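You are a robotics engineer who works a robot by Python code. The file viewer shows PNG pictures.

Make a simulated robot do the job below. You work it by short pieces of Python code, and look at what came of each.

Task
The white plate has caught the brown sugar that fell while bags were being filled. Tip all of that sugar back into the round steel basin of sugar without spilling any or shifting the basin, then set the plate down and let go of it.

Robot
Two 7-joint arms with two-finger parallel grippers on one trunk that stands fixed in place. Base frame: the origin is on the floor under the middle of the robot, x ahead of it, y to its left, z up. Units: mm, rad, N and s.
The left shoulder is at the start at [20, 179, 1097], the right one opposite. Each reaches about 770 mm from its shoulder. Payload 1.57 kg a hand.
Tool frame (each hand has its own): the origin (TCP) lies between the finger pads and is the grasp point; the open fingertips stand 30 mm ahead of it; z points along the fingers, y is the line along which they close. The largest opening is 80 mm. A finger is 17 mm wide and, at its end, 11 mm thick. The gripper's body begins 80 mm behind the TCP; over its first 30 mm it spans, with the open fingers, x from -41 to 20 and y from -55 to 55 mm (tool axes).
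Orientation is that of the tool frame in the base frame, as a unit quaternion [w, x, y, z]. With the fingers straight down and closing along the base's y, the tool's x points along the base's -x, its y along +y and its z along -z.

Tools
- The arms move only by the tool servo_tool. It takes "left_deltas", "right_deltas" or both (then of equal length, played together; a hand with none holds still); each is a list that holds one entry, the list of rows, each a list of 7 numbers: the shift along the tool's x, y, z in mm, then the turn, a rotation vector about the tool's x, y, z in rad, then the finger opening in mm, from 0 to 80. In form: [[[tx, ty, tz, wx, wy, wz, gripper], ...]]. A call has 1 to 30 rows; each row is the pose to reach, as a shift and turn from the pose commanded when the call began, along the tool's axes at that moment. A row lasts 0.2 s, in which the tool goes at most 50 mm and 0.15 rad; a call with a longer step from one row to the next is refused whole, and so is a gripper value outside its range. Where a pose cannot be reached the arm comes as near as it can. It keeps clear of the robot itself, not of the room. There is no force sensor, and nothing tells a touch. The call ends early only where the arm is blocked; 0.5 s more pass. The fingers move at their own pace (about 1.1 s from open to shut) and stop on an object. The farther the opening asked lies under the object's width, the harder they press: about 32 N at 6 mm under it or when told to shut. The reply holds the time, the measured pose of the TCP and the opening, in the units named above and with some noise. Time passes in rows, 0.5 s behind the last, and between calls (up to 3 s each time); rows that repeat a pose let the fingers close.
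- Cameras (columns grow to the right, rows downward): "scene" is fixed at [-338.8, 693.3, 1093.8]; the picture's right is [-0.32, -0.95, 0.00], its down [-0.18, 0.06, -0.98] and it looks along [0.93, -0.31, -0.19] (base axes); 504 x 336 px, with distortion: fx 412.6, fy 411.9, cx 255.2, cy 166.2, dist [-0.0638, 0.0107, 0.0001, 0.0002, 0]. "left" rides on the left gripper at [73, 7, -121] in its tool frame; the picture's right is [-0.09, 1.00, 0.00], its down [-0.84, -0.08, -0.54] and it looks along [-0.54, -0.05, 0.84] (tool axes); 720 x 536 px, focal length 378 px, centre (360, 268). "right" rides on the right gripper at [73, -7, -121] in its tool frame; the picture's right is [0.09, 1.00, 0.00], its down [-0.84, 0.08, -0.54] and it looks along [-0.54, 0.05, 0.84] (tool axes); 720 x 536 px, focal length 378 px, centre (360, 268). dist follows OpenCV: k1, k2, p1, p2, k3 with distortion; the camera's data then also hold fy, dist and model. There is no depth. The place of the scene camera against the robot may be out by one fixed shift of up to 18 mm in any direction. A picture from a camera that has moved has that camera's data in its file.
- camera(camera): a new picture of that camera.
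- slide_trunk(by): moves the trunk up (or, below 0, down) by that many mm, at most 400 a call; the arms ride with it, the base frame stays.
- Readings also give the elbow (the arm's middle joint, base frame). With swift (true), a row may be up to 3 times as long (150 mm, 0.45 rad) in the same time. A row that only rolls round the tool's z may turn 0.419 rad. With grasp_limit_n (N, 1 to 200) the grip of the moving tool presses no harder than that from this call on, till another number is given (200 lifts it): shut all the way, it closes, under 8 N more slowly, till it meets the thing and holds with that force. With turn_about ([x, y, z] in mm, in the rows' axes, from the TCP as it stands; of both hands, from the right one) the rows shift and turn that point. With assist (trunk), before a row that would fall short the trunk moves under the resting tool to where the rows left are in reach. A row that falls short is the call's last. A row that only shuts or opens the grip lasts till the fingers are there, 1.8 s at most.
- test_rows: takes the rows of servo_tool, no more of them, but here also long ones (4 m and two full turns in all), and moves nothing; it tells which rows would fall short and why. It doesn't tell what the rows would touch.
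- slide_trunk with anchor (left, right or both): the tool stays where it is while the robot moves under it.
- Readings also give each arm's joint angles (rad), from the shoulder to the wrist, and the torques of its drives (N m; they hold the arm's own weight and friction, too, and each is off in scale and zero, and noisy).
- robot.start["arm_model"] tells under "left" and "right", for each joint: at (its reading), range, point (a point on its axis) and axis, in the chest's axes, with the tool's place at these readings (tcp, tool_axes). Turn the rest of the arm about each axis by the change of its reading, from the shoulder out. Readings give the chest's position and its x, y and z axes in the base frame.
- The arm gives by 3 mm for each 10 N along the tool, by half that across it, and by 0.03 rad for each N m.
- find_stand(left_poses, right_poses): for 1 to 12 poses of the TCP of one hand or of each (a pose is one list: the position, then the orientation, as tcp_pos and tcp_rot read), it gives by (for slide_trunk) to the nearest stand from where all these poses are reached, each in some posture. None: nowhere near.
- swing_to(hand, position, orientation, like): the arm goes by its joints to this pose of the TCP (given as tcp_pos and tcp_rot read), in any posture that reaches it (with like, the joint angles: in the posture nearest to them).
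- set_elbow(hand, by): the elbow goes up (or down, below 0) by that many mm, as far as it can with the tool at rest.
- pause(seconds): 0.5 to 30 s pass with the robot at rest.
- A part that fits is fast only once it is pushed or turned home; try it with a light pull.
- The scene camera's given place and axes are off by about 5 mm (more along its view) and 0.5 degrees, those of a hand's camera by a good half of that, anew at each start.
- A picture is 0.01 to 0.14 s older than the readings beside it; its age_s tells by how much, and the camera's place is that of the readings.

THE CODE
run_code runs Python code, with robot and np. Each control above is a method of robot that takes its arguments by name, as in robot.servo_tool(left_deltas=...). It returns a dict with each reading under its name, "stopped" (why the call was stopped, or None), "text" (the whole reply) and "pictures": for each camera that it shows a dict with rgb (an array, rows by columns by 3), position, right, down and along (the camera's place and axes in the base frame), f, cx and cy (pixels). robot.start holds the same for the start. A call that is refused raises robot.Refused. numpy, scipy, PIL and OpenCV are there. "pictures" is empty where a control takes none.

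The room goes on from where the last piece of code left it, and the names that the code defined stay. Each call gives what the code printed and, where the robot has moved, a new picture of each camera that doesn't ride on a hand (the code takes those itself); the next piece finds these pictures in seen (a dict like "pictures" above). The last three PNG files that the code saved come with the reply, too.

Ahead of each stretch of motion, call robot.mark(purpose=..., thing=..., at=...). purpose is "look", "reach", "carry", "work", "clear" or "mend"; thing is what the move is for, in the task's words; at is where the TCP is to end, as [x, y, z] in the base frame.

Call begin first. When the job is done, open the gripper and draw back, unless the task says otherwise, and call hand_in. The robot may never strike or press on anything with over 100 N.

Request:
begin()

```text
The code runs in /workdir/runs/start0.
time_s: 0.0
left_tcp_pos: [324.3, 352.0, 1122.1]
left_tcp_rot: [0.0, -0.001, 1.0, 0.0]
left_finger_gap: 79.9
left_joint angles: [-0.15, 2.155, 0.478, 1.649, 2.183, -1.775, 0.333]
left_joint torques: [7.05, 7.25, 5.2, -2.37, 0.04, 0.02, -0.13]
left_elbow: [71.4, 413.3, 1264.3]
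right_tcp_pos: [395.2, 67.3, 1057.9]
right_tcp_rot: [0.0, 0.0, 1.0, 0.001]
right_finger_gap: 80.1
right_joint angles: [2.051, 0.082, -1.644, 1.299, -1.101, 1.669, -1.92]
right_joint torques: [12.53, 1.4, 4.94, -2.08, 0.01, 0.03, -0.01]
right_elbow: [281.9, -174.0, 1228.5]
trunk travel left (down, up): [-150.0, 420.0]
chest position: [0.6, -0.2, 1096.5]
chest axes: [[1.0, 0.0, 0.0], [0.0, 1.0, 0.0], [0.0, 0.0, 1.0]]
at 0 s; pictures: scene
```

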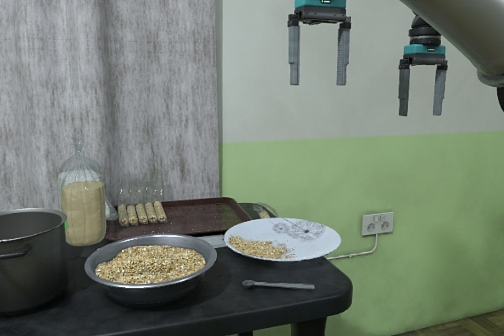

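```python
from PIL import Image
import json
print(robot.start.keys())
print(robot.start['arm_model'])
pics={}
for c in ['scene','left','right']:
    r=robot.camera(camera=c)
    p=r['pictures'][c]; pics[c]=p
    print(c,{k:v for k,v in p.items() if k!='rgb'})
    im=Image.fromarray(p['rgb'])
    if c=='scene': im=im.resize((1512,1008),Image.LANCZOS)
    im.save(f'{c}0.png')
print(r['text'])
```

```text
dict_keys(['stopped', 'text', 'time_s', 'left_tcp_pos', 'left_tcp_rot', 'left_finger_gap', 'left_joint angles', 'left_joint torques', 'left_elbow', 'right_tcp_pos', 'right_tcp_rot', 'right_finger_gap', 'right_joint angles', 'right_joint torques', 'right_elbow', 'trunk travel left (down, up)', 'chest position', 'chest axes', 'pictures', 'arm_model'])
{'left': {'at': [-0.14992, 2.15496, 0.47839, 1.64934, 2.18323, -1.77552, 0.33249], 'range': [[-1.15192, 2.96706], [-0.40143, 2.56563], [-2.56563, 2.56563], [0.03491, 2.51327], [-2.86234, 2.86234], [-2.00713, 2.00713], [-3.00197, 3.00197]], 'point': [[20.0, 113.2, 0.0], [20.0, 179.2, 0.0], [27.2, 252.1, 47.6], [70.5, 415.0, 165.8], [154.5, 410.5, 199.2], [323.7, 352.3, 236.4], [323.7, 352.3, 181.4]], 'axis': [[0.0, -1.0, 0.0], [0.9888, 0.0, -0.1494], [-0.0824, -0.8342, -0.5453], [0.3446, 0.4895, -0.801], [-0.9258, 0.3185, -0.2036], [-0.3253, -0.9456, -0.0003], [-0.0004, -0.0001, 1.0]], 'slides': [False, False, False, False, False, False, False], 'tcp': [323.8, 352.3, 26.4], 'tool_axes': [[-1.0, -0.0012, -0.0004], [-0.0012, 1.0, 0.0001], [0.0004, 0.0001, -1.0]]}, 'right': {'at': [2.05041, 0.08221, -1.64462, 1.29835, -1.1013, 1.66801, -1.92004], 'range': [[-1.15192, 2.96706], [-0.40143, 2.56563], [-2.56563, 2.56563], [0.03491, 2.51327], [-2.86234, 2.86234], [-2.00713, 2.00713], [-3.00197, 3.00197]], 'point': [[20.0, -113.2, 0.0],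 [20.0, -179.2, 0.0], [97.2, -186.4, 40.2], [280.5, -175.0, 133.1], [333.1, -104.4, 154.2], [395.4, 66.6, 172.0], [395.4, 66.6, 117.0]], 'axis': [[0.0, -1.0, 0.0], [0.4614, 0.0, -0.8872], [0.8842, -0.0821, 0.4599], [-0.4548, 0.0736, 0.8876], [0.3406, 0.9352, 0.097], [-0.9396, 0.3423, 0.0], [0.0, 0.0, -1.0]], 'slides': [False, False, False, False, False, False, False], 'tcp': [395.4, 66.6, -38.0], 'tool_axes': [[-1.0, 0.0001, 0.0], [0.0001, 1.0, 0.0], [0.0, 0.0, -1.0]]}}
scene {'position': array([-338.8,  693.3, 1093.8]), 'right': array([-0.3151, -0.9491,  0.    ]), 'down': array([-0.1804,  0.0599, -0.9818]), 'along': array([ 0.9318, -0.3093, -0.19  ]), 'f': 412.6, 'cx': 255.2, 'cy': 166.2, 'fy': 411.9, 'dist': array([-0.0638,  0.0107,  0.0001,  0.0002,  0.    ]), 'model': 'radial', 'age_s': 0.048}
left {'position': array([ 250.6,  358.2, 1243.5]), 'right': array([9.090e-02, 9.959e-01, 6.000e-04]), 'down': array([ 0.8363, -0.0765,  0.543 ]), 'along': array([ 0.5407, -0.0489, -0.8397]), 'f': 377.6, 'cx': 360.0, 'cy': 268.0, 'age_s': 0.031}
right {'position': array([ 321.4,   59.1, 1180.9]), 'right': array([-9.190e-02,  9.958e-01,  4.000e-04]), 'down': array([0.8371, 0.077 , 0.5416]), 'along': array([ 0.5393,  0.0502, -0.8406]), 'f': 377.6, 'cx': 360.0, 'cy': 268.0, 'age_s': 0.022}
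taken
at 0 s; pictures: scene0.png, left0.png, right0.png
```

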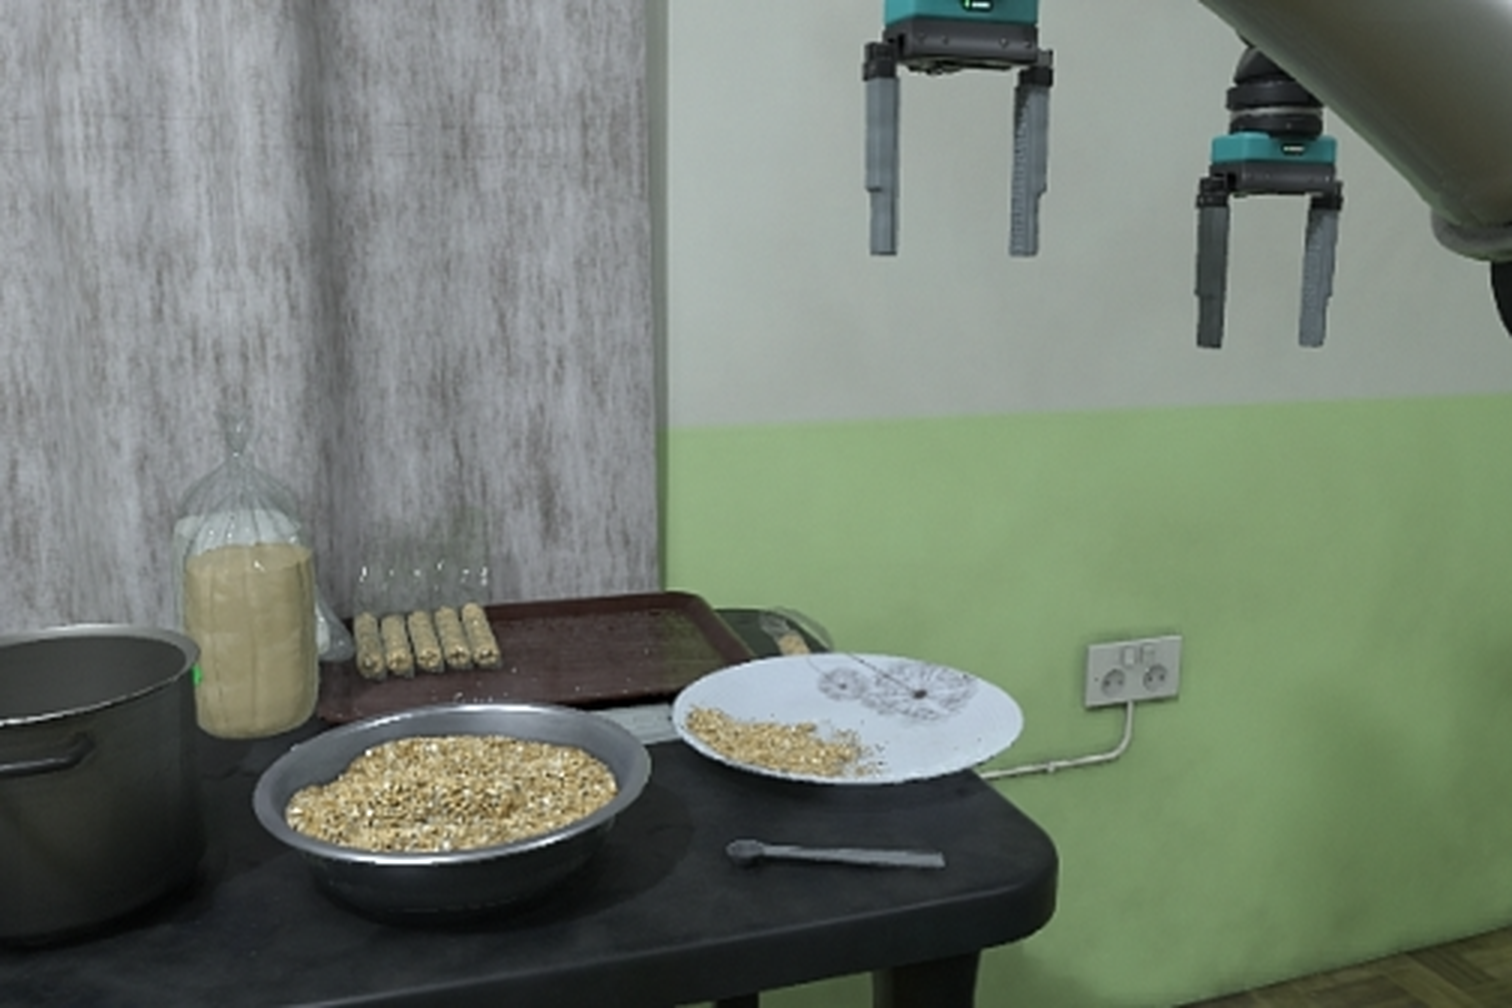

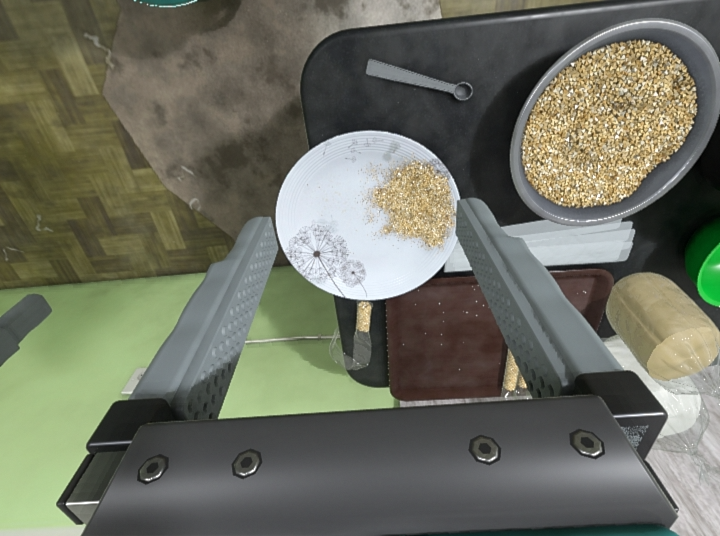

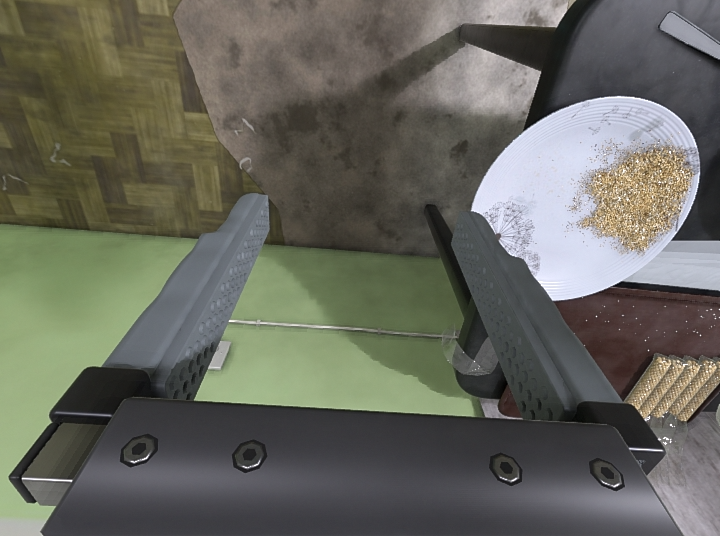

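```python
import cv2
def crop(p,box,s,name):
    im=Image.fromarray(p['rgb']).crop(box); im=im.resize((im.width*s,im.height*s),Image.BICUBIC); im.save(name)
crop(pics['left'],(260,110,480,320),5,'a.png')
crop(pics['right'],(450,80,720,320),4,'b.png')
crop(pics['scene'],(200,190,360,300),8,'c.png')
```

```text
at 0 s; pictures: a.png, b.png, c.png
```

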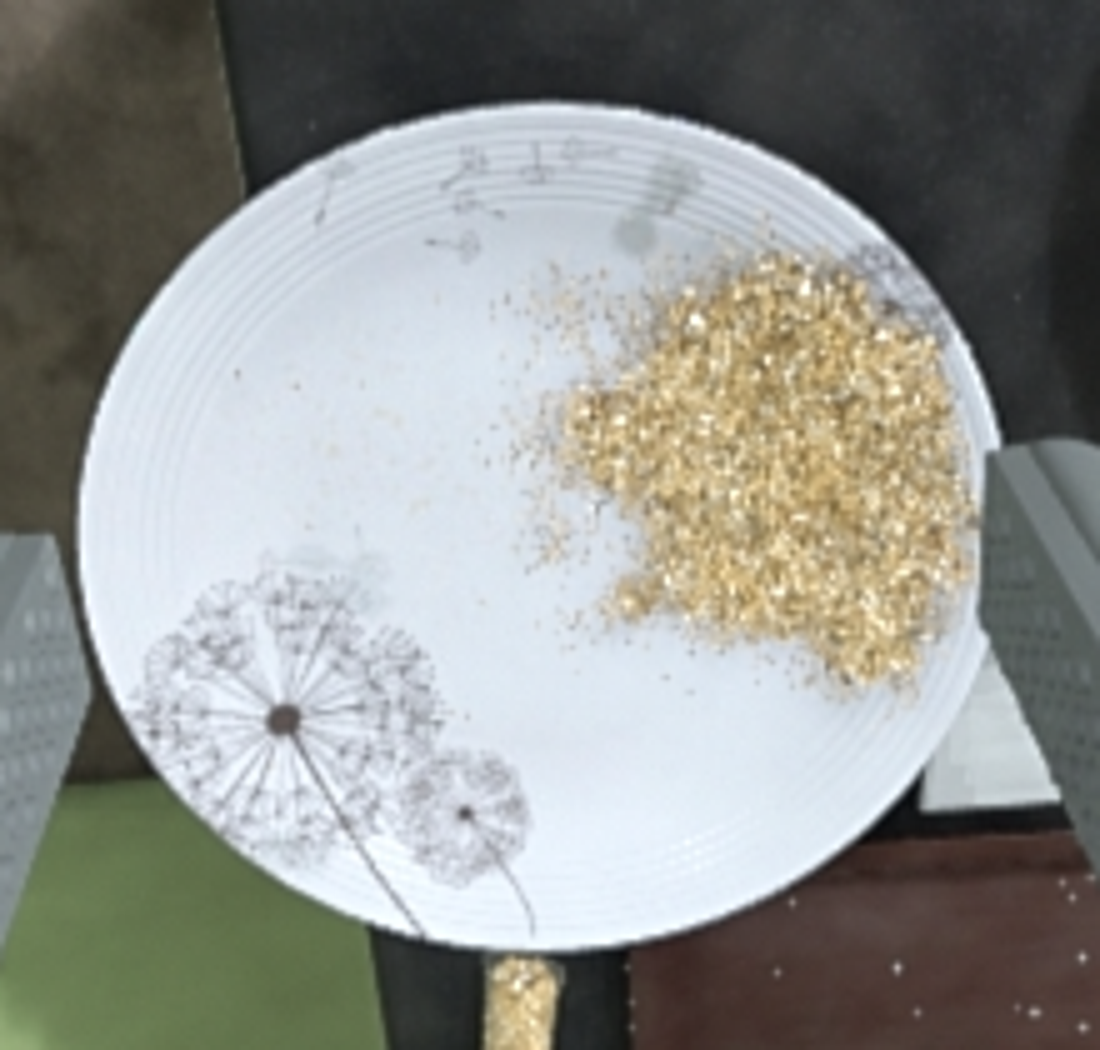

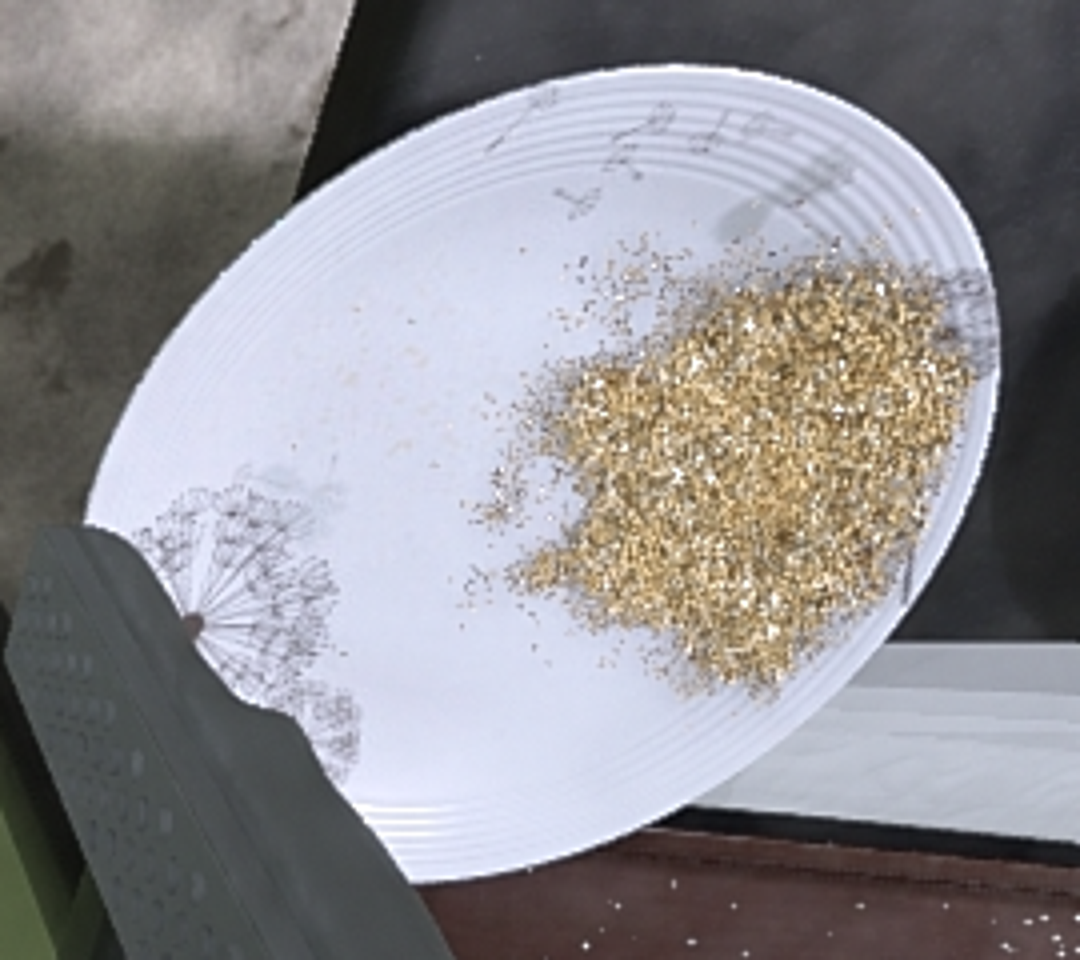

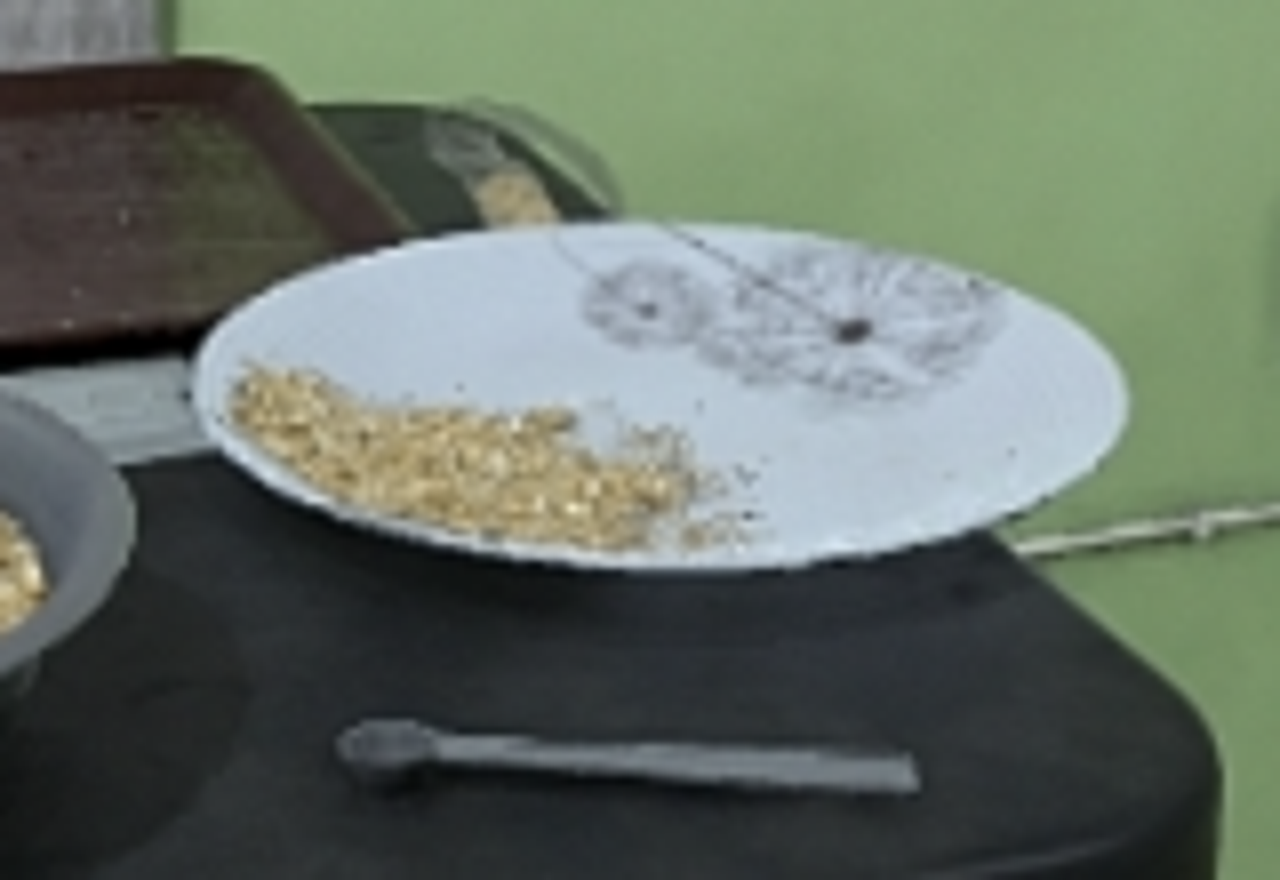

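```python
from scipy.optimize import least_squares
from scipy.spatial.transform import Rotation as Rot
def ray(p,u,v):
    if 'dist' in p:
        K=np.array([[p['f'],0,p['cx']],[0,p['fy'],p['cy']],[0,0,1]])
        x,y=cv2.undistortPoints(np.array([[[u,v]]],float),K,np.array(p['dist']))[0,0]
    else:
        x=(u-p['cx'])/p['f']; y=(v-p['cy'])/p['f']
    d=p['along']+x*p['right']+y*p['down']
    return np.array(p['position'],float),d/np.linalg.norm(d)
def proj(p,P):
    P=np.atleast_2d(P)-p['position']
    x=P@p['right']/(P@p['along']); y=P@p['down']/(P@p['along'])
    if 'dist' in p:
        k1,k2,p1,p2,k3=p['dist']; r2=x*x+y*y; s=1+k1*r2+k2*r2*r2
        x,y=x*s+2*p1*x*y+p2*(r2+2*x*x),y*s+p1*(r2+2*y*y)+2*p2*x*y
        return np.c_[p['cx']+p['f']*x,p['cy']+p['fy']*y]
    return np.c_[p['cx']+p['f']*x,p['cy']+p['f']*y]
def onz(p,u,v,z):
    o,d=ray(p,u,v); return o+d*(z-o[2])/d[2]
def tri(obs):
    A=np.zeros((3,3));b=np.zeros(3)
    rs=[ray(*o) for o in obs]
    for o,d in rs:
        M=np.eye(3)-np.outer(d,d);A+=M;b+=M@o
    X=np.linalg.solve(A,b)
    return X.round(1),[round(float(np.linalg.norm(np.cross(X-o,d))),1) for o,d in rs]
L,R,S=pics['left'],pics['right'],pics['scene']
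fa=lambda x,y:(260+x/5-.5,110+y/5-.5)
fb=lambda x,y:(450+x/4-.5,80+y/4-.5)
fc=lambda x,y:(200+x/8-.5,190+y/8-.5)
print('dandelion',tri([(L,*fa(284,719)),(R,*fb(190,627)),(S,*fc(853,330))]), tri([(L,*fa(284,719)),(R,*fb(190,627))]))
print('small',tri([(L,*fa(465,813)),(S,*fc(648,309))]))
print('smudge',tri([(L,*fa(636,235)),(R,*fb(740,222))]))
print('speck table',tri([(L,*fa(312,126)),(R,*fb(478,58))]))
print('speck',tri([(L,*fa(237,373)),(R,*fb(292,445))]))
# edges
def edgepts(p,seed,thr):
    g=p['rgb'].astype(int)
    m=((g.min(2)>thr)).astype(np.uint8)
    return m
rimL=[fa(*q) for q in [(550,100),(400,125),(300,166),(200,243),(120,360),(80,520),(100,640),(160,775),(270,882),(400,932),(540,951),(680,932),(800,875),(920,770),(985,400),(940,310),(850,210),(700,126)]]
rimR=[fb(*q) for q in [(680,64),(550,82),(420,128),(300,198),(200,298),(130,400),(88,510),(430,884),(550,863),(680,808),(800,728),(900,625),(970,500),(1000,360),(985,255),(920,150),(800,83)]]
rimS=[fc(*q) for q in [(192,390),(230,320),(330,262),(480,228),(650,222),(800,233),(950,268),(1070,325),(1128,400),(1090,475),(1000,523),(850,562),(680,572),(500,555),(340,520),(230,460)]]
def fitc(sets,x0):
    def res(x):
        out=[]
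        for p,pts in sets:
            for u,v in pts:
                P=onz(p,u,v,x[2]); out.append(np.hypot(P[0]-x[0],P[1]-x[1])-x[3])
        return out
    s=least_squares(res,x0); return s.x.round(1),np.std(s.fun).round(2)
print(fitc([(L,rimL),(R,rimR)],[500,350,750,120]))
print(fitc([(L,rimL),(S,rimS)],[500,350,750,120]))
print(fitc([(L,rimL),(R,rimR),(S,rimS)],[500,350,750,120]))
crop(L,(490,0,720,240),4,'a.png')
crop(S,(70,220,230,320),8,'b.png')
crop(L,(280,0,500,130),5,'c.png')
```

```text
dandelion (array([541.6, 264.3, 740.1]), [0.3, 4.2, 4.4]) (array([542.1, 263.1, 735.9]), [1.7, 1.7])
small (array([581.6, 318.2, 741.7]), [2.2, 2.2])
smudge (array([399.7, 380. , 739.1]), [2.2, 2.2])
speck table (array([366.8, 296.3, 725.5]), [2.5, 2.5])
speck (array([450.3, 267.9, 744.3]), [20.7, 20.7])
(array([494.7, 346.9, 752.2, 134.3]), np.float64(1.86))
(array([496. , 350.2, 755.5, 134.7]), np.float64(3.3))
(array([494.9, 347.8, 755.1, 134.6]), np.float64(3.69))
at 0 s; pictures: a.png, b.png, c.png
```

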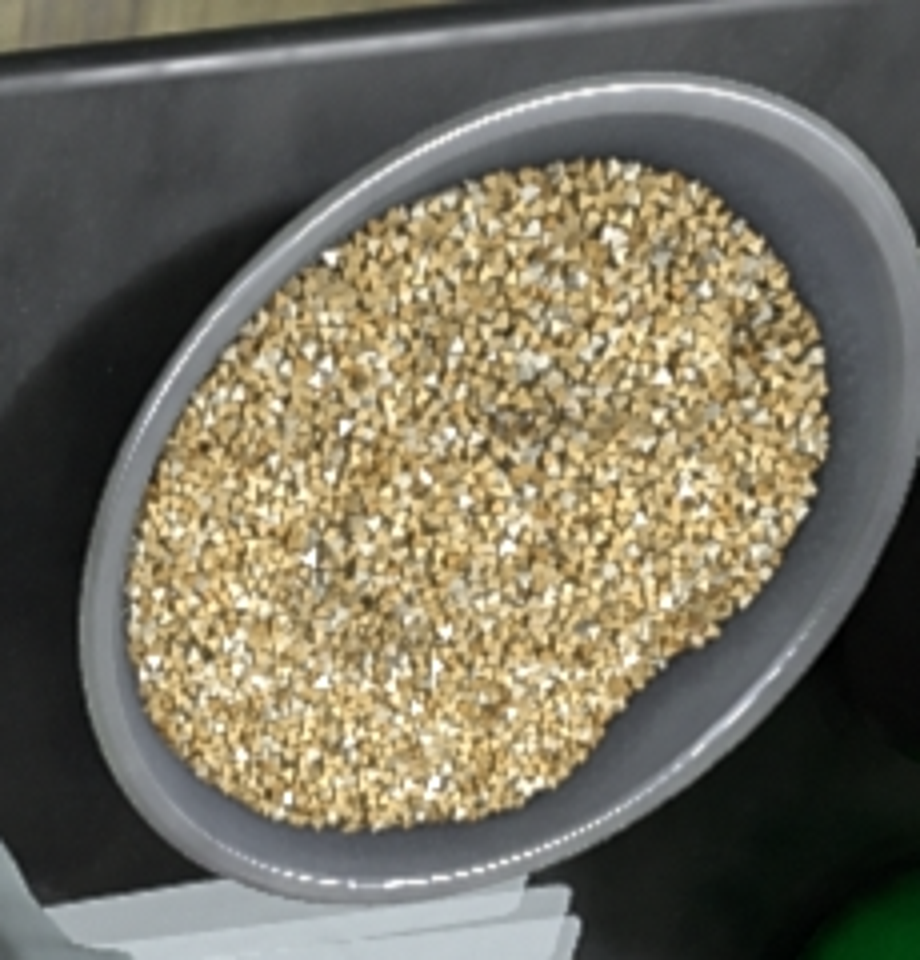

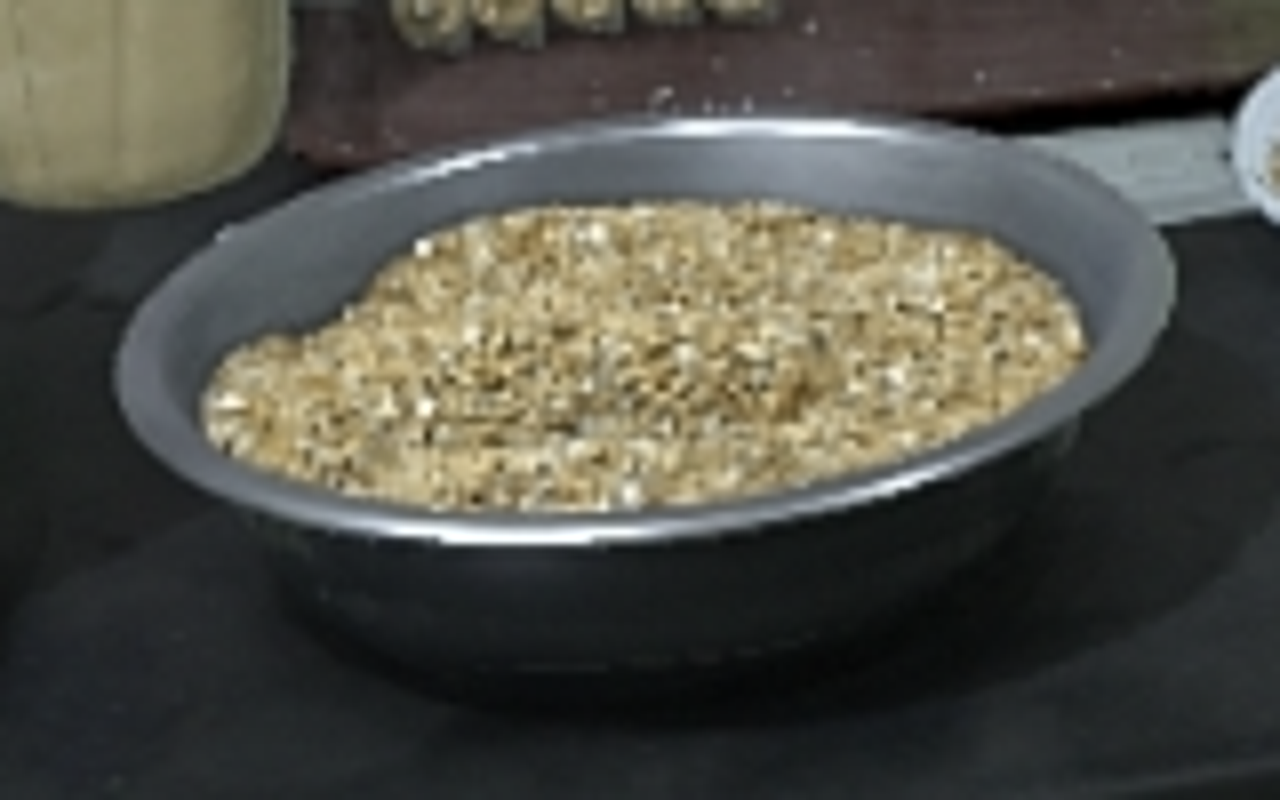

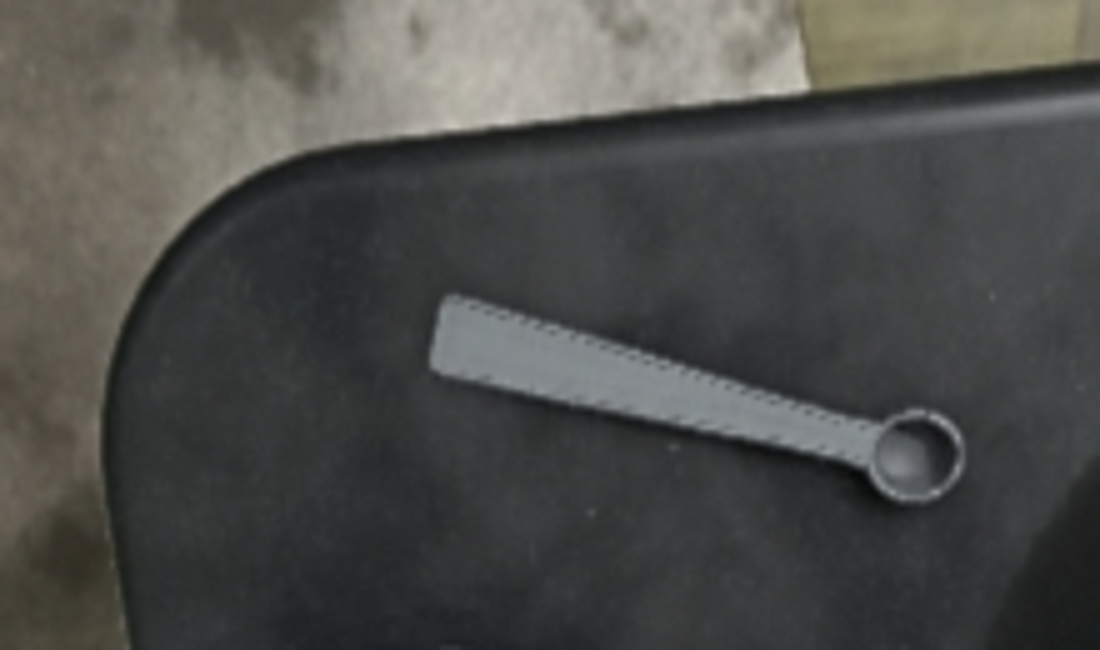

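```python
ga=lambda x,y:(490+x/4-.5,0+y/4-.5)
gb=lambda x,y:(70+x/8-.5,220+y/8-.5)
gc=lambda x,y:(280+x/5-.5,0+y/5-.5)
bL=[ga(*q) for q in [(650,70),(520,90),(400,142),(300,213),(200,318),(120,460),(80,620),(110,750),(200,860),(370,905),(520,875),(680,793),(800,680),(890,540),(915,240),(850,135),(760,86)]]
bS=[gb(*q) for q in [(113,380),(150,305),(230,230),(380,165),(550,125),(750,113),(950,125),(1100,180),(1177,280),(1140,370),(1050,435),(900,495),(700,538),(500,546),(330,528),(180,470)]]
print('basin',fitc([(L,bL),(S,bS)],[400,650,790,130]))
print('spoon handle corner',tri([(L,*gc(448,294)),(S,*fc(920,790))]),tri([(L,*gc(434,372)),(S,*fc(912,757))]))
print('spoon bowl',tri([(L,*gc(917,456)),(S,*fc(385,742))]))
for z in (720,725,730):
  print(z)
  print(' right edge L',[onz(L,*q,z).round() for q in [gc(104,450),gc(130,640),fa(215,0),fa(245,190),fa(370,930),(346,370)]])
  print(' right edge R',[onz(R,*q,z).round() for q in [fb(355,0),fb(295,200)]])
  print(' near edge',[onz(L,*q,z).round() for q in [gc(400,137),gc(1090,60),(700,0)]])
for n,q in dict(tray=(390,300),tray2=(610,272),bags=(447,270),bags2=(500,228),bags3=(632,222),pack=(365,303),bag=(650,320)).items(): print(n,onz(L,*q,730).round())
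for n,q in dict(s1=(565,420),s2=(780,255),s3=(970,520),s4=(880,685),s5=(630,600),s6=(940,340)).items(): print(n,onz(L,*fa(*q),740).round())
print(robot.start['text'])
```

```text
basin (array([388.5, 646. , 788.8, 118.5]), np.float64(3.67))
spoon handle corner (array([287.1, 368.2, 729.9]), [2.4, 2.4]) (array([303.1, 363. , 729.7]), [1.8, 1.8])
spoon bowl (array([332.3, 481.3, 737.6]), [4.0, 4.0])
720
 right edge L [array([313., 277., 720.]), array([359., 276., 720.]), array([337., 276., 720.]), array([386., 275., 720.]), array([640., 277., 720.]), array([827., 278., 720.])]
 right edge R [array([354., 259., 720.]), array([407., 260., 720.])]
 near edge [array([254., 358., 720.]), array([253., 517., 720.]), array([263., 744., 720.])]
725
 right edge L [array([313., 278., 725.]), array([358., 276., 725.]), array([336., 276., 725.]), array([384., 276., 725.]), array([636., 278., 725.]), array([822., 279., 725.])]
 right edge R [array([353., 257., 725.]), array([406., 258., 725.])]
 near edge [array([253., 358., 725.]), array([253., 515., 725.]), array([263., 740., 725.])]
730
 right edge L [array([312., 278., 730.]), array([357., 277., 730.]), array([335., 277., 730.]), array([383., 277., 730.]), array([633., 278., 730.]), array([816., 279., 730.])]
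 right edge R [array([353., 255., 730.]), array([405., 255., 730.])]
 near edge [array([253., 358., 730.]), array([253., 514., 730.]), array([263., 736., 730.])]
tray [651. 374. 730.]
tray2 [626. 734. 730.]
bags [598. 469. 730.]
bags2 [529. 546. 730.]
bags3 [537. 743. 730.]
pack [654. 330. 730.]
bag [738. 832. 730.]
s1 [452. 358. 740.]
s2 [411. 419. 740.]
s3 [493. 473. 740.]
s4 [546. 448. 740.]
s5 [510. 373. 740.]
s6 [438. 462. 740.]
time_s: 0.0
left_tcp_pos: [324.3, 352.0, 1122.1]
left_tcp_rot: [0.0, -0.001, 1.0, 0.0]
left_finger_gap: 79.9
left_joint angles: [-0.15, 2.155, 0.478, 1.649, 2.183, -1.775, 0.333]
left_joint torques: [7.05, 7.25, 5.2, -2.37, 0.04, 0.02, -0.13]
left_elbow: [71.4, 413.3, 1264.3]
right_tcp_pos: [395.2, 67.3, 1057.9]
right_tcp_rot: [0.0, 0.0, 1.0, 0.001]
right_finger_gap: 80.1
right_joint angles: [2.051, 0.082, -1.644, 1.299, -1.101, 1.669, -1.92]
right_joint torques: [12.53, 1.4, 4.94, -2.08, 0.01, 0.03, -0.01]
right_elbow: [281.9, -174.0, 1228.5]
trunk travel left (down, up): [-150.0, 420.0]
chest position: [0.6, -0.2, 1096.5]
chest axes: [[1.0, 0.0, 0.0], [0.0, 1.0, 0.0], [0.0, 0.0, 1.0]]
at 0 s; pictures: none, as the robot has not moved
```

```python
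AM=robot.start['arm_model']
def fk(q,side='left',chest=np.array([0.6,-0.2,1096.5])):
    m=AM[side]; T=np.eye(4); pts=[]
    for i in range(7):
        a=np.array(m['axis'][i]);a/=np.linalg.norm(a);p=np.array(m['point'][i])
        pts.append((T@np.r_[p,1])[:3]+chest)
        Rm=Rot.from_rotvec(a*(q[i]-m['at'][i])).as_matrix(); Ti=np.eye(4);Ti[:3,:3]=Rm;Ti[:3,3]=p-Rm@p
        T=T@Ti
    return (T@np.r_[m['tcp'],1])[:3]+chest, T[:3,:3]@np.array(m['tool_axes']).T, np.array(pts)
lo,hi=np.array(AM['left']['range']).T
def ik(P,Rm,q0,w=3.0,chest=np.array([0.6,-0.2,1096.5])):
    def res(q):
        p,r,_=fk(q,chest=chest)
        return np.r_[p-P,300*Rot.from_matrix(r@Rm.T).as_rotvec(),w*(q-q0)]
    s=least_squares(res,np.clip(q0,lo+.03,hi-.03),bounds=(lo+.02,hi-.02))
    return s.x,np.linalg.norm(s.fun[:6])
def q2R(q): return Rot.from_quat([q[1],q[2],q[3],q[0]]).as_matrix()
def R2q(Rm):
    x,y,z,w=Rot.from_matrix(Rm).as_quat(); return [float(w),float(x),float(y),float(z)]
def toolR(head,pitch):
    h,b=np.radians(head),np.radians(pitch)
    z=np.array([np.cos(h)*np.cos(b),np.sin(h)*np.cos(b),-np.sin(b)])
    x=np.array([-np.sin(h),np.cos(h),0]); return np.c_[x,np.cross(z,x),z]
from scipy.spatial.transform import Slerp
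def rows_for(poses,P0,R0):
    return [[*map(float,R0.T@(P-P0)),*map(float,Rot.from_matrix(R0.T@Rm).as_rotvec()),float(g)] for P,Rm,g in poses]
cmdP=np.array(robot.start['left_tcp_pos'],float); cmdR=q2R(robot.start['left_tcp_rot'])
q0=np.array(AM['left']['at'])
PC=np.array([495,347.,753])
def mkpath(P0,R0,P1,R1,g0,g1,n,ctrl=None,rs=1.0):
    sl=Slerp([0,1],Rot.from_matrix([R0,R1])); out=[]
    for i in range(1,n+1):
        t=i/n; s=t*t*(3-2*t)
        if ctrl is None: P=P0+(P1-P0)*s
        else: P=(1-s)**2*P0+2*s*(1-s)*ctrl+s*s*P1
        out.append((P,sl(min(1,s**rs)).as_matrix(),g0+(g1-g0)*s))
    return out
for head in (90,80,70,65):
    Rg=toolR(head,20); h=np.radians(head)
    Pg=PC-126*np.array([np.cos(h),np.sin(h),0])+[0,0,-5]
    Pp=Pg-75*Rg[:,2]
    path=mkpath(cmdP,cmdR,Pp,Rg,80,45,20,ctrl=np.array([400,330,830.]))+[(Pg,Rg,45)]
    q=q0.copy(); 
    print('head',head,Pg.round(),Pp.round())
    for i,(P,Rm,g) in enumerate(path):
        q,e=ik(P,Rm,q)
        if i%4==3 or i==20: print('  ',i,q.round(2),round(e,1),'elbow',fk(q)[2][3].round(),'wrist',fk(q)[2][5].round())
    print(robot.test_rows(left_deltas=[rows_for(path,cmdP,cmdR)])['text'])
```

```text
head 90 [495. 221. 748.] [495. 151. 774.]
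   3 [-0.24  2.17  0.44  1.81  2.05 -1.61  0.44] 0.0 elbow [  87.  413. 1259.] wrist [ 340.  319. 1272.]
   7 [-0.65  2.44  0.43  1.93  1.79 -1.31  0.81] 0.0 elbow [ 180.  358. 1265.] wrist [ 380.  229. 1137.]
   11 [-1.13  2.55  0.73  1.86  1.42 -1.53  1.14] 57.2 elbow [ 257.  327. 1184.] wrist [ 395.  153. 1030.]
   15 [-1.13  2.55  0.73  1.94  1.29 -1.59  1.19] 185.0 elbow [ 257.  327. 1184.] wrist [ 376.  143. 1025.]
   19 [-1.13  2.55  0.75  1.96  1.24 -1.63  1.18] 238.1 elbow [ 257.  327. 1185.] wrist [ 370.  138. 1028.]
   20 [-1.13  2.55  0.61  1.91  1.2  -1.53  1.18] 213.8 elbow [ 257.  329. 1182.] wrist [ 377.  169. 1001.]
left hand would fall short: row 11, 12, 13, 14, 15, 16, 17, 18, 19, 20, 21 (row 11: the arm would meet the other arm; short by 19.0 mm and 0.052 rad; the last pose is in reach with the trunk moved by -150.0 mm; with assist the robot looks for a place from which the rows are in reach)
head 80 [473. 223. 748.] [461. 154. 774.]
   3 [-0.23  2.16  0.44  1.82  2.04 -1.61  0.43] 0.0 elbow [  85.  415. 1258.] wrist [ 337.  319. 1272.]
   7 [-0.61  2.4   0.43  2.    1.73 -1.3   0.81] 0.0 elbow [ 170.  367. 1264.] wrist [ 366.  230. 1137.]
   11 [-1.13  2.55  0.71  1.95  1.33 -1.52  1.16] 42.3 elbow [ 257.  327. 1184.] wrist [ 373.  146. 1021.]
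   15 [-1.13  2.55  0.7   2.05  1.18 -1.58  1.19] 163.3 elbow [ 257.  327. 1184.] wrist [ 349.  138. 1014.]
   19 [-1.13  2.55  0.72  2.08  1.13 -1.63  1.17] 212.9 elbow [ 257.  327. 1184.] wrist [ 341.  132. 1017.]
   20 [-1.13  2.55  0.57  2.    1.06 -1.52  1.17] 192.3 elbow [ 257.  330. 1181.] wrist [353. 166. 989.]
left hand would fall short: row 11, 12, 13, 14, 15, 16, 17, 18, 19, 20, 21 (row 11: the arm would meet the other arm; short by 17.0 mm and 0.052 rad; another posture of the arm reaches the last pose; with assist the robot looks for a place from which the rows are in reach)
head 70 [452. 229. 748.] [428. 162. 774.]
   3 [-0.22  2.15  0.44  1.83  2.03 -1.61  0.42] 0.0 elbow [  83.  417. 1256.] wrist [ 334.  320. 1272.]
   7 [-0.58  2.36  0.42  2.06  1.67 -1.28  0.8 ] 0.0 elbow [ 160.  376. 1262.] wrist [ 352.  233. 1136.]
   11 [-1.13  2.55  0.68  2.04  1.24 -1.51  1.19] 27.2 elbow [ 257.  328. 1183.] wrist [ 350.  142. 1010.]
   15 [-1.13  2.55  0.66  2.15  1.06 -1.58  1.21] 141.5 elbow [ 257.  328. 1183.] wrist [ 320.  137. 1002.]
   19 [-1.13  2.55  0.67  2.19  1.   -1.63  1.18] 187.5 elbow [ 257.  328. 1183.] wrist [ 310.  133. 1004.]
   20 [-1.13  2.55  0.52  2.09  0.92 -1.5   1.17] 170.8 elbow [ 256.  331. 1180.] wrist [328. 167. 977.]
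left hand would fall short: row 12, 13, 14, 15, 16, 17, 18, 19, 20, 21 (row 12: the arm would meet the other arm; short by 26.0 mm and 0.087 rad; another posture of the arm reaches the last pose; with assist the robot looks for a place from which the rows are in reach)
head 65 [442. 233. 748.] [412. 169. 774.]
   3 [-0.22  2.14  0.44  1.84  2.03 -1.61  0.42] 0.0 elbow [  82.  418. 1255.] wrist [ 333.  320. 1272.]
   7 [-0.56  2.33  0.41  2.09  1.64 -1.28  0.79] 0.0 elbow [ 155.  382. 1260.] wrist [ 345.  235. 1136.]
   11 [-1.13  2.55  0.66  2.08  1.18 -1.5   1.21] 19.7 elbow [ 257.  328. 1183.] wrist [ 338.  141. 1005.]
   15 [-1.13  2.55  0.63  2.2   0.99 -1.58  1.22] 130.8 elbow [ 257.  329. 1182.] wrist [305. 139. 996.]
   19 [-1.13  2.55  0.64  2.25  0.92 -1.63  1.19] 175.1 elbow [ 257.  329. 1182.] wrist [294. 135. 997.]
   20 [-1.13  2.55  0.49  2.13  0.84 -1.49  1.18] 160.3 elbow [ 256.  332. 1179.] wrist [315. 170. 971.]
left hand would fall short: row 12, 13, 14, 15, 16, 17, 18, 19, 20, 21 (row 12: joint 1, 2 at its end (1 is at the shoulder); short by 10.0 mm and 0.035 rad; another posture of the arm reaches the last pose; with assist the robot looks for a place from which the rows are in reach)
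at 0 s; pictures: scene
```

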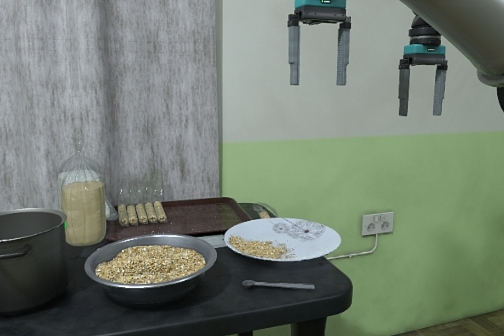

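```python
rng=np.random.default_rng(0)
BC=np.array([388.5,646,789.])
def plate_pose(lip,pourhead,tilt,locdir):
    # plate frame = base-aligned at rest, origin rim centre; locdir = heading of lowest point in the plate frame
    yaw=Rot.from_euler('z',pourhead-locdir,degrees=True)
    h=np.radians(pourhead); ax=np.array([-np.sin(h),np.cos(h),0])
    Rp=(Rot.from_rotvec(ax*np.radians(tilt))*yaw).as_matrix()
    l=np.radians(locdir); lp=134.5*np.array([np.cos(l),np.sin(l),0])
    return lip-Rp@lp,Rp
def margin(q): return np.minimum(q-lo,hi-q).min()
for head in (85,75):
  for flip in (0,1):
    Rg=toolR(head,20); h=np.radians(head)
    if flip: Rg=Rg@np.diag([-1,-1,1])
    Pg=PC-126*np.array([np.cos(h),np.sin(h),0])+[0,0,-5]
    Pp=Pg-75*Rg[:,2]
    sols=[]
    for k in range(40):
        q,e=ik(Pp,Rg,rng.uniform(lo,hi),w=0.05)
        if e<1: sols.append(q)
    sols.sort(key=lambda q:-margin(q))
    print('head',head,'flip',flip,len(sols))
    for q in sols[:8]:
        print('   ',q.round(2),round(margin(q),2),fk(q)[2][3].round(), 'dq',np.abs(q-q0).max().round(2))
```

```text
head 85 flip 0 17
    [ 1.23 -0.21 -2.25  0.56  1.06 -1.88  0.83] 0.13 [279.  96. 987.] dq 2.73
    [ 0.82 -0.27 -0.62  0.56 -0.82 -1.93  0.37] 0.07 [238.  86. 924.] dq 3.0
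    [ 0.83 -0.25 -0.72  0.56 -0.71 -1.96  0.39] 0.05 [241.  90. 926.] dq 2.89
    [ 1.15 -0.17 -1.93  0.56 -2.44  1.96 -2.38] 0.05 [275. 104. 973.] dq 4.62
    [ 0.84 -0.24 -0.76  0.56 -0.67 -1.96  0.4 ] 0.04 [242.  91. 926.] dq 2.85
    [ 1.14 -0.16 -1.86  0.56 -2.51  1.97 -2.39] 0.04 [274. 105. 970.] dq 4.7
    [ 1.11 -0.15 -1.77  0.56  0.52 -1.99  0.72] 0.02 [272. 107. 965.] dq 2.31
    [ 1.29 -0.27 -2.55  0.56 -1.77  1.79 -2.28] 0.02 [280.  85. 999.] dq 3.95
head 85 flip 1 19
    [ 0.8  -0.29 -0.53  0.56  2.22  1.91  0.35] 0.09 [235.  82. 923.] dq 3.69
    [ 1.2  -0.19 -2.1   0.56 -2.25  1.92  0.8 ] 0.09 [278. 100. 981.] dq 4.44
    [ 0.81 -0.27 -0.61  0.56  2.31  1.93  0.36] 0.08 [237.  85. 924.] dq 3.71
    [ 1.28 -0.26 -2.49  0.56 -1.83  1.81  0.86] 0.08 [280.  87. 997.] dq 4.01
    [ 1.17 -0.18 -2.    0.56 -2.36  1.94  0.78] 0.07 [276. 103. 976.] dq 4.54
    [ 1.16 -0.17 -1.96  0.56  0.73 -1.95 -2.37] 0.06 [276. 103. 974.] dq 2.7
    [ 0.86 -0.22 -0.85  0.56  2.58  1.98  0.43] 0.03 [245.  94. 929.] dq 3.75
    [ 1.11 -0.16 -1.77  0.56 -2.62  1.98  0.72] 0.02 [272. 106. 965.] dq 4.81
head 75 flip 0 15
    [ 1.44 -0.09 -2.43  1.18 -1.92  1.85 -1.98] 0.14 [ 304.  133. 1038.] dq 4.1
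    [ 1.42 -0.07 -2.38  1.18 -1.97  1.88 -2.  ] 0.13 [ 304.  139. 1033.] dq 4.15
    [ 1.47 -0.12 -2.48  1.18 -1.86  1.81 -1.97] 0.08 [ 304.  127. 1044.] dq 4.04
    [ 0.36 -0.38 -0.23  1.18 -1.49 -1.67 -0.03] 0.02 [141.  65. 856.] dq 3.67
    [ 0.51 -0.1  -0.7   1.18 -0.97 -1.99  0.08] 0.02 [179. 131. 855.] dq 3.16
    [ 1.33  0.01 -2.2   1.18  0.97 -1.99  1.08] 0.02 [ 300.  158. 1012.] dq 2.68
    [ 0.51 -0.1  -0.7   1.18 -0.97 -1.99  0.08] 0.02 [179. 131. 855.] dq 3.16
    [ 0.51 -0.1  -0.7   1.18 -0.97 -1.99  0.08] 0.02 [179. 131. 855.] dq 3.16
head 75 flip 1 16
    [ 0.38 -0.33 -0.31  1.18  1.74  1.73 -0.02] 0.07 [147.  77. 853.] dq 3.51
    [ 0.36 -0.38 -0.23  1.18  1.65  1.67 -0.03] 0.02 [141.  65. 856.] dq 3.45
    [ 0.36 -0.38 -0.23  1.18  1.65  1.67 -0.03] 0.02 [141.  65. 856.] dq 3.45
    [ 1.33  0.01 -2.2   1.18 -2.17  1.99  1.08] 0.02 [ 300.  158. 1012.] dq 4.35
    [ 0.51 -0.1  -0.7   1.18  2.17  1.99  0.08] 0.02 [179. 131. 855.] dq 3.76
    [ 1.33  0.01 -2.2   1.18 -2.17  1.99  1.08] 0.02 [ 300.  158. 1012.] dq 4.35
    [ 0.51 -0.1  -0.7   1.18  2.17  1.99  0.08] 0.02 [179. 131. 855.] dq 3.76
    [ 0.51 -0.1  -0.7   1.18  2.17  1.99  0.08] 0.02 [179. 131. 855.] dq 3.76
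at 0 s; pictures: none, as the robot has not moved
```

```python
def ikm(P,Rm,q0,chest=np.array([0.6,-0.2,1096.5]),w=3.0,wm=30):
    def res(q):
        p,r,_=fk(q,chest=chest)
        m=np.minimum(q-lo,hi-q)
        return np.r_[10*(p-P),3000*Rot.from_matrix(r@Rm.T).as_rotvec(),w*(q-q0),wm*np.maximum(0,0.4-m)]
    s=least_squares(res,np.clip(q0,lo+.03,hi-.03),bounds=(lo+.01,hi-.01))
    return s.x,np.linalg.norm(s.fun[:6])/10
def grasp(az,skew,pitch,flip=0,r=126,dz=-5):
    Rg=toolR(az,pitch)@Rot.from_euler('y',-skew,degrees=True).as_matrix()
    if flip: Rg=Rg@np.diag([-1,-1,1])
    h=np.radians(az)
    return PC-r*np.array([np.cos(h),np.sin(h),0])+[0,0,dz],Rg
for az,skew in [(75,0),(70,0),(65,0),(60,0),(80,15),(75,15),(70,10)]:
    Pg,Rg=grasp(az,skew,20)
    Pp=Pg-60*Rg[:,2]
    q,e=ikm(Pp,Rg,np.array([0.36,-0.2,-0.3,1.18,-1.4,-1.67,0]))
    print('az',az,skew,'z',Rg[:,2].round(2),'pre',q.round(2),round(margin(q),2),round(e,1),fk(q)[2][3].round())
    q,e=ikm(Pg,Rg,q); print('     grasp',q.round(2),round(margin(q),2),round(e,1))
    for lip,t in [([450,520,820],0),([410,590,830],0),([392,626,830],10),([392,626,815],30),([392,626,810],50),([392,626,810],65),([392,626,810],80)]:
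        c,Rp=plate_pose(np.array(lip,float),98,t,98)
        q,e=ikm(c+Rp@(Pg-PC),Rp@Rg,q); 
        if t in(10,50,80):print('     ',t,q.round(2),round(margin(q),2),round(e,1),fk(q)[2][3].round(),fk(q)[2][5].round())
```

```text
az 75 0 z [ 0.24  0.91 -0.34] pre [ 0.41 -0.22 -0.43  1.18 -1.25 -1.8   0.  ] 0.18 0.0 [157. 104. 848.]
     grasp [ 0.42 -0.11 -0.39  1.16 -1.16 -1.7   0.03] 0.3 0.0
      10 [ 0.19 -0.02  0.08  2.1  -0.98 -1.63 -0.72] 0.38 0.0 [104. 176. 816.] [324. 199. 971.]
      50 [ 1.4  -0.21  1.09  1.97 -1.2  -1.72 -1.68] 0.19 0.0 [ 309.  144. 1061.] [ 298.  384. 1184.]
      80 [ 2.21  0.46  1.68  1.07 -1.85 -1.62 -1.44] 0.39 0.0 [ 222.  333. 1243.] [ 268.  599. 1247.]
az 70 0 z [ 0.32  0.88 -0.34] pre [ 0.29 -0.17 -0.46  1.37 -1.25 -1.75 -0.08] 0.23 0.0 [127. 117. 831.]
     grasp [ 0.32 -0.06 -0.42  1.32 -1.15 -1.66 -0.04] 0.34 0.0
      10 [ 0.11  0.04  0.08  2.19 -0.87 -1.61 -0.74] 0.32 0.0 [ 79. 193. 810.] [298. 207. 969.]
      50 [ 1.43 -0.21  1.15  2.06 -1.13 -1.71 -1.81] 0.19 0.0 [ 310.  144. 1066.] [ 272.  388. 1175.]
      80 [ 2.21  0.44  1.65  1.2  -1.76 -1.62 -1.59] 0.39 0.0 [ 224.  328. 1245.] [ 243.  598. 1235.]
az 65 0 z [ 0.4   0.85 -0.34] pre [ 0.19 -0.11 -0.5   1.54 -1.24 -1.7  -0.15] 0.29 0.0 [ 99. 133. 818.]
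     grasp [ 0.23 -0.   -0.44  1.47 -1.13 -1.61 -0.1 ] 0.4 0.0
      10 [ 0.01  0.14  0.08  2.28 -0.74 -1.61 -0.71] 0.23 0.0 [ 52. 223. 809.] [272. 217. 966.]
      50 [ 1.48 -0.21  1.24  2.14 -1.07 -1.7  -1.96] 0.19 0.0 [ 311.  145. 1080.] [ 247.  394. 1164.]
      80 [ 2.22  0.44  1.64  1.31 -1.69 -1.62 -1.72] 0.39 0.0 [ 223.  328. 1247.] [ 218.  597. 1221.]
az 60 0 z [ 0.47  0.81 -0.34] pre [ 0.09 -0.05 -0.52  1.69 -1.22 -1.64 -0.21] 0.36 0.0 [ 72. 152. 810.]
     grasp [ 0.14  0.03 -0.43  1.59 -1.12 -1.53 -0.16] 0.44 0.0
      10 [-0.1   0.29  0.07  2.36 -0.59 -1.61 -0.63] 0.16 0.0 [ 22. 265. 817.] [247. 230. 963.]
      50 [ 1.57 -0.19  1.36  2.2  -1.03 -1.68 -2.13] 0.21 0.0 [ 312.  151. 1101.] [ 223.  401. 1151.]
      80 [ 2.23  0.45  1.65  1.4  -1.63 -1.61 -1.84] 0.39 0.0 [ 219.  331. 1249.] [ 195.  597. 1205.]
az 80 15 z [ 0.41  0.85 -0.33] pre [ 0.3  -0.11 -0.53  1.39 -1.19 -1.7  -0.  ] 0.29 0.0 [129. 132. 829.]
     grasp [ 0.35 -0.01 -0.49  1.31 -1.08 -1.61  0.05] 0.4 0.0
      10 [ 0.1   0.16  0.01  2.18 -0.76 -1.61 -0.59] 0.33 0.0 [ 78. 225. 813.] [300. 208. 966.]
      50 [ 1.42 -0.21  1.15  2.06 -1.03 -1.72 -1.72] 0.19 0.0 [ 309.  143. 1063.] [ 274.  387. 1172.]
      80 [ 2.19  0.43  1.64  1.21 -1.64 -1.62 -1.52] 0.39 0.0 [ 227.  326. 1242.] [ 245.  596. 1234.]
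az 75 15 z [ 0.48  0.81 -0.33] pre [ 0.2  -0.05 -0.55  1.55 -1.18 -1.65 -0.07] 0.35 0.0 [102. 148. 817.]
     grasp [ 0.25  0.02 -0.47  1.45 -1.1  -1.53 -0.02] 0.42 0.0
      10 [ 0.01  0.28 -0.    2.27 -0.62 -1.61 -0.53] 0.24 0.0 [ 51. 261. 817.] [274. 218. 964.]
      50 [ 1.49 -0.22  1.25  2.14 -0.98 -1.71 -1.88] 0.18 0.0 [ 311.  143. 1081.] [ 249.  393. 1161.]
      80 [ 2.21  0.43  1.65  1.32 -1.58 -1.61 -1.65] 0.39 0.0 [ 225.  326. 1246.] [ 221.  595. 1220.]
az 70 10 z [ 0.48  0.81 -0.34] pre [ 0.16 -0.05 -0.54  1.6  -1.2  -1.65 -0.12] 0.35 0.0 [ 92. 149. 814.]
     grasp [ 0.21  0.02 -0.45  1.5  -1.11 -1.53 -0.07] 0.43 0.0
      10 [-0.03  0.28  0.03  2.3  -0.62 -1.61 -0.57] 0.21 0.0 [ 42. 260. 816.] [264. 222. 964.]
      50 [ 1.52 -0.21  1.29  2.16 -1.   -1.7  -1.97] 0.19 0.0 [ 311.  144. 1090.] [ 240.  396. 1159.]
      80 [ 2.23  0.44  1.65  1.34 -1.61 -1.61 -1.71] 0.39 0.0 [ 222.  328. 1248.] [ 212.  596. 1216.]
at 0 s; pictures: none, as the robot has not moved
```

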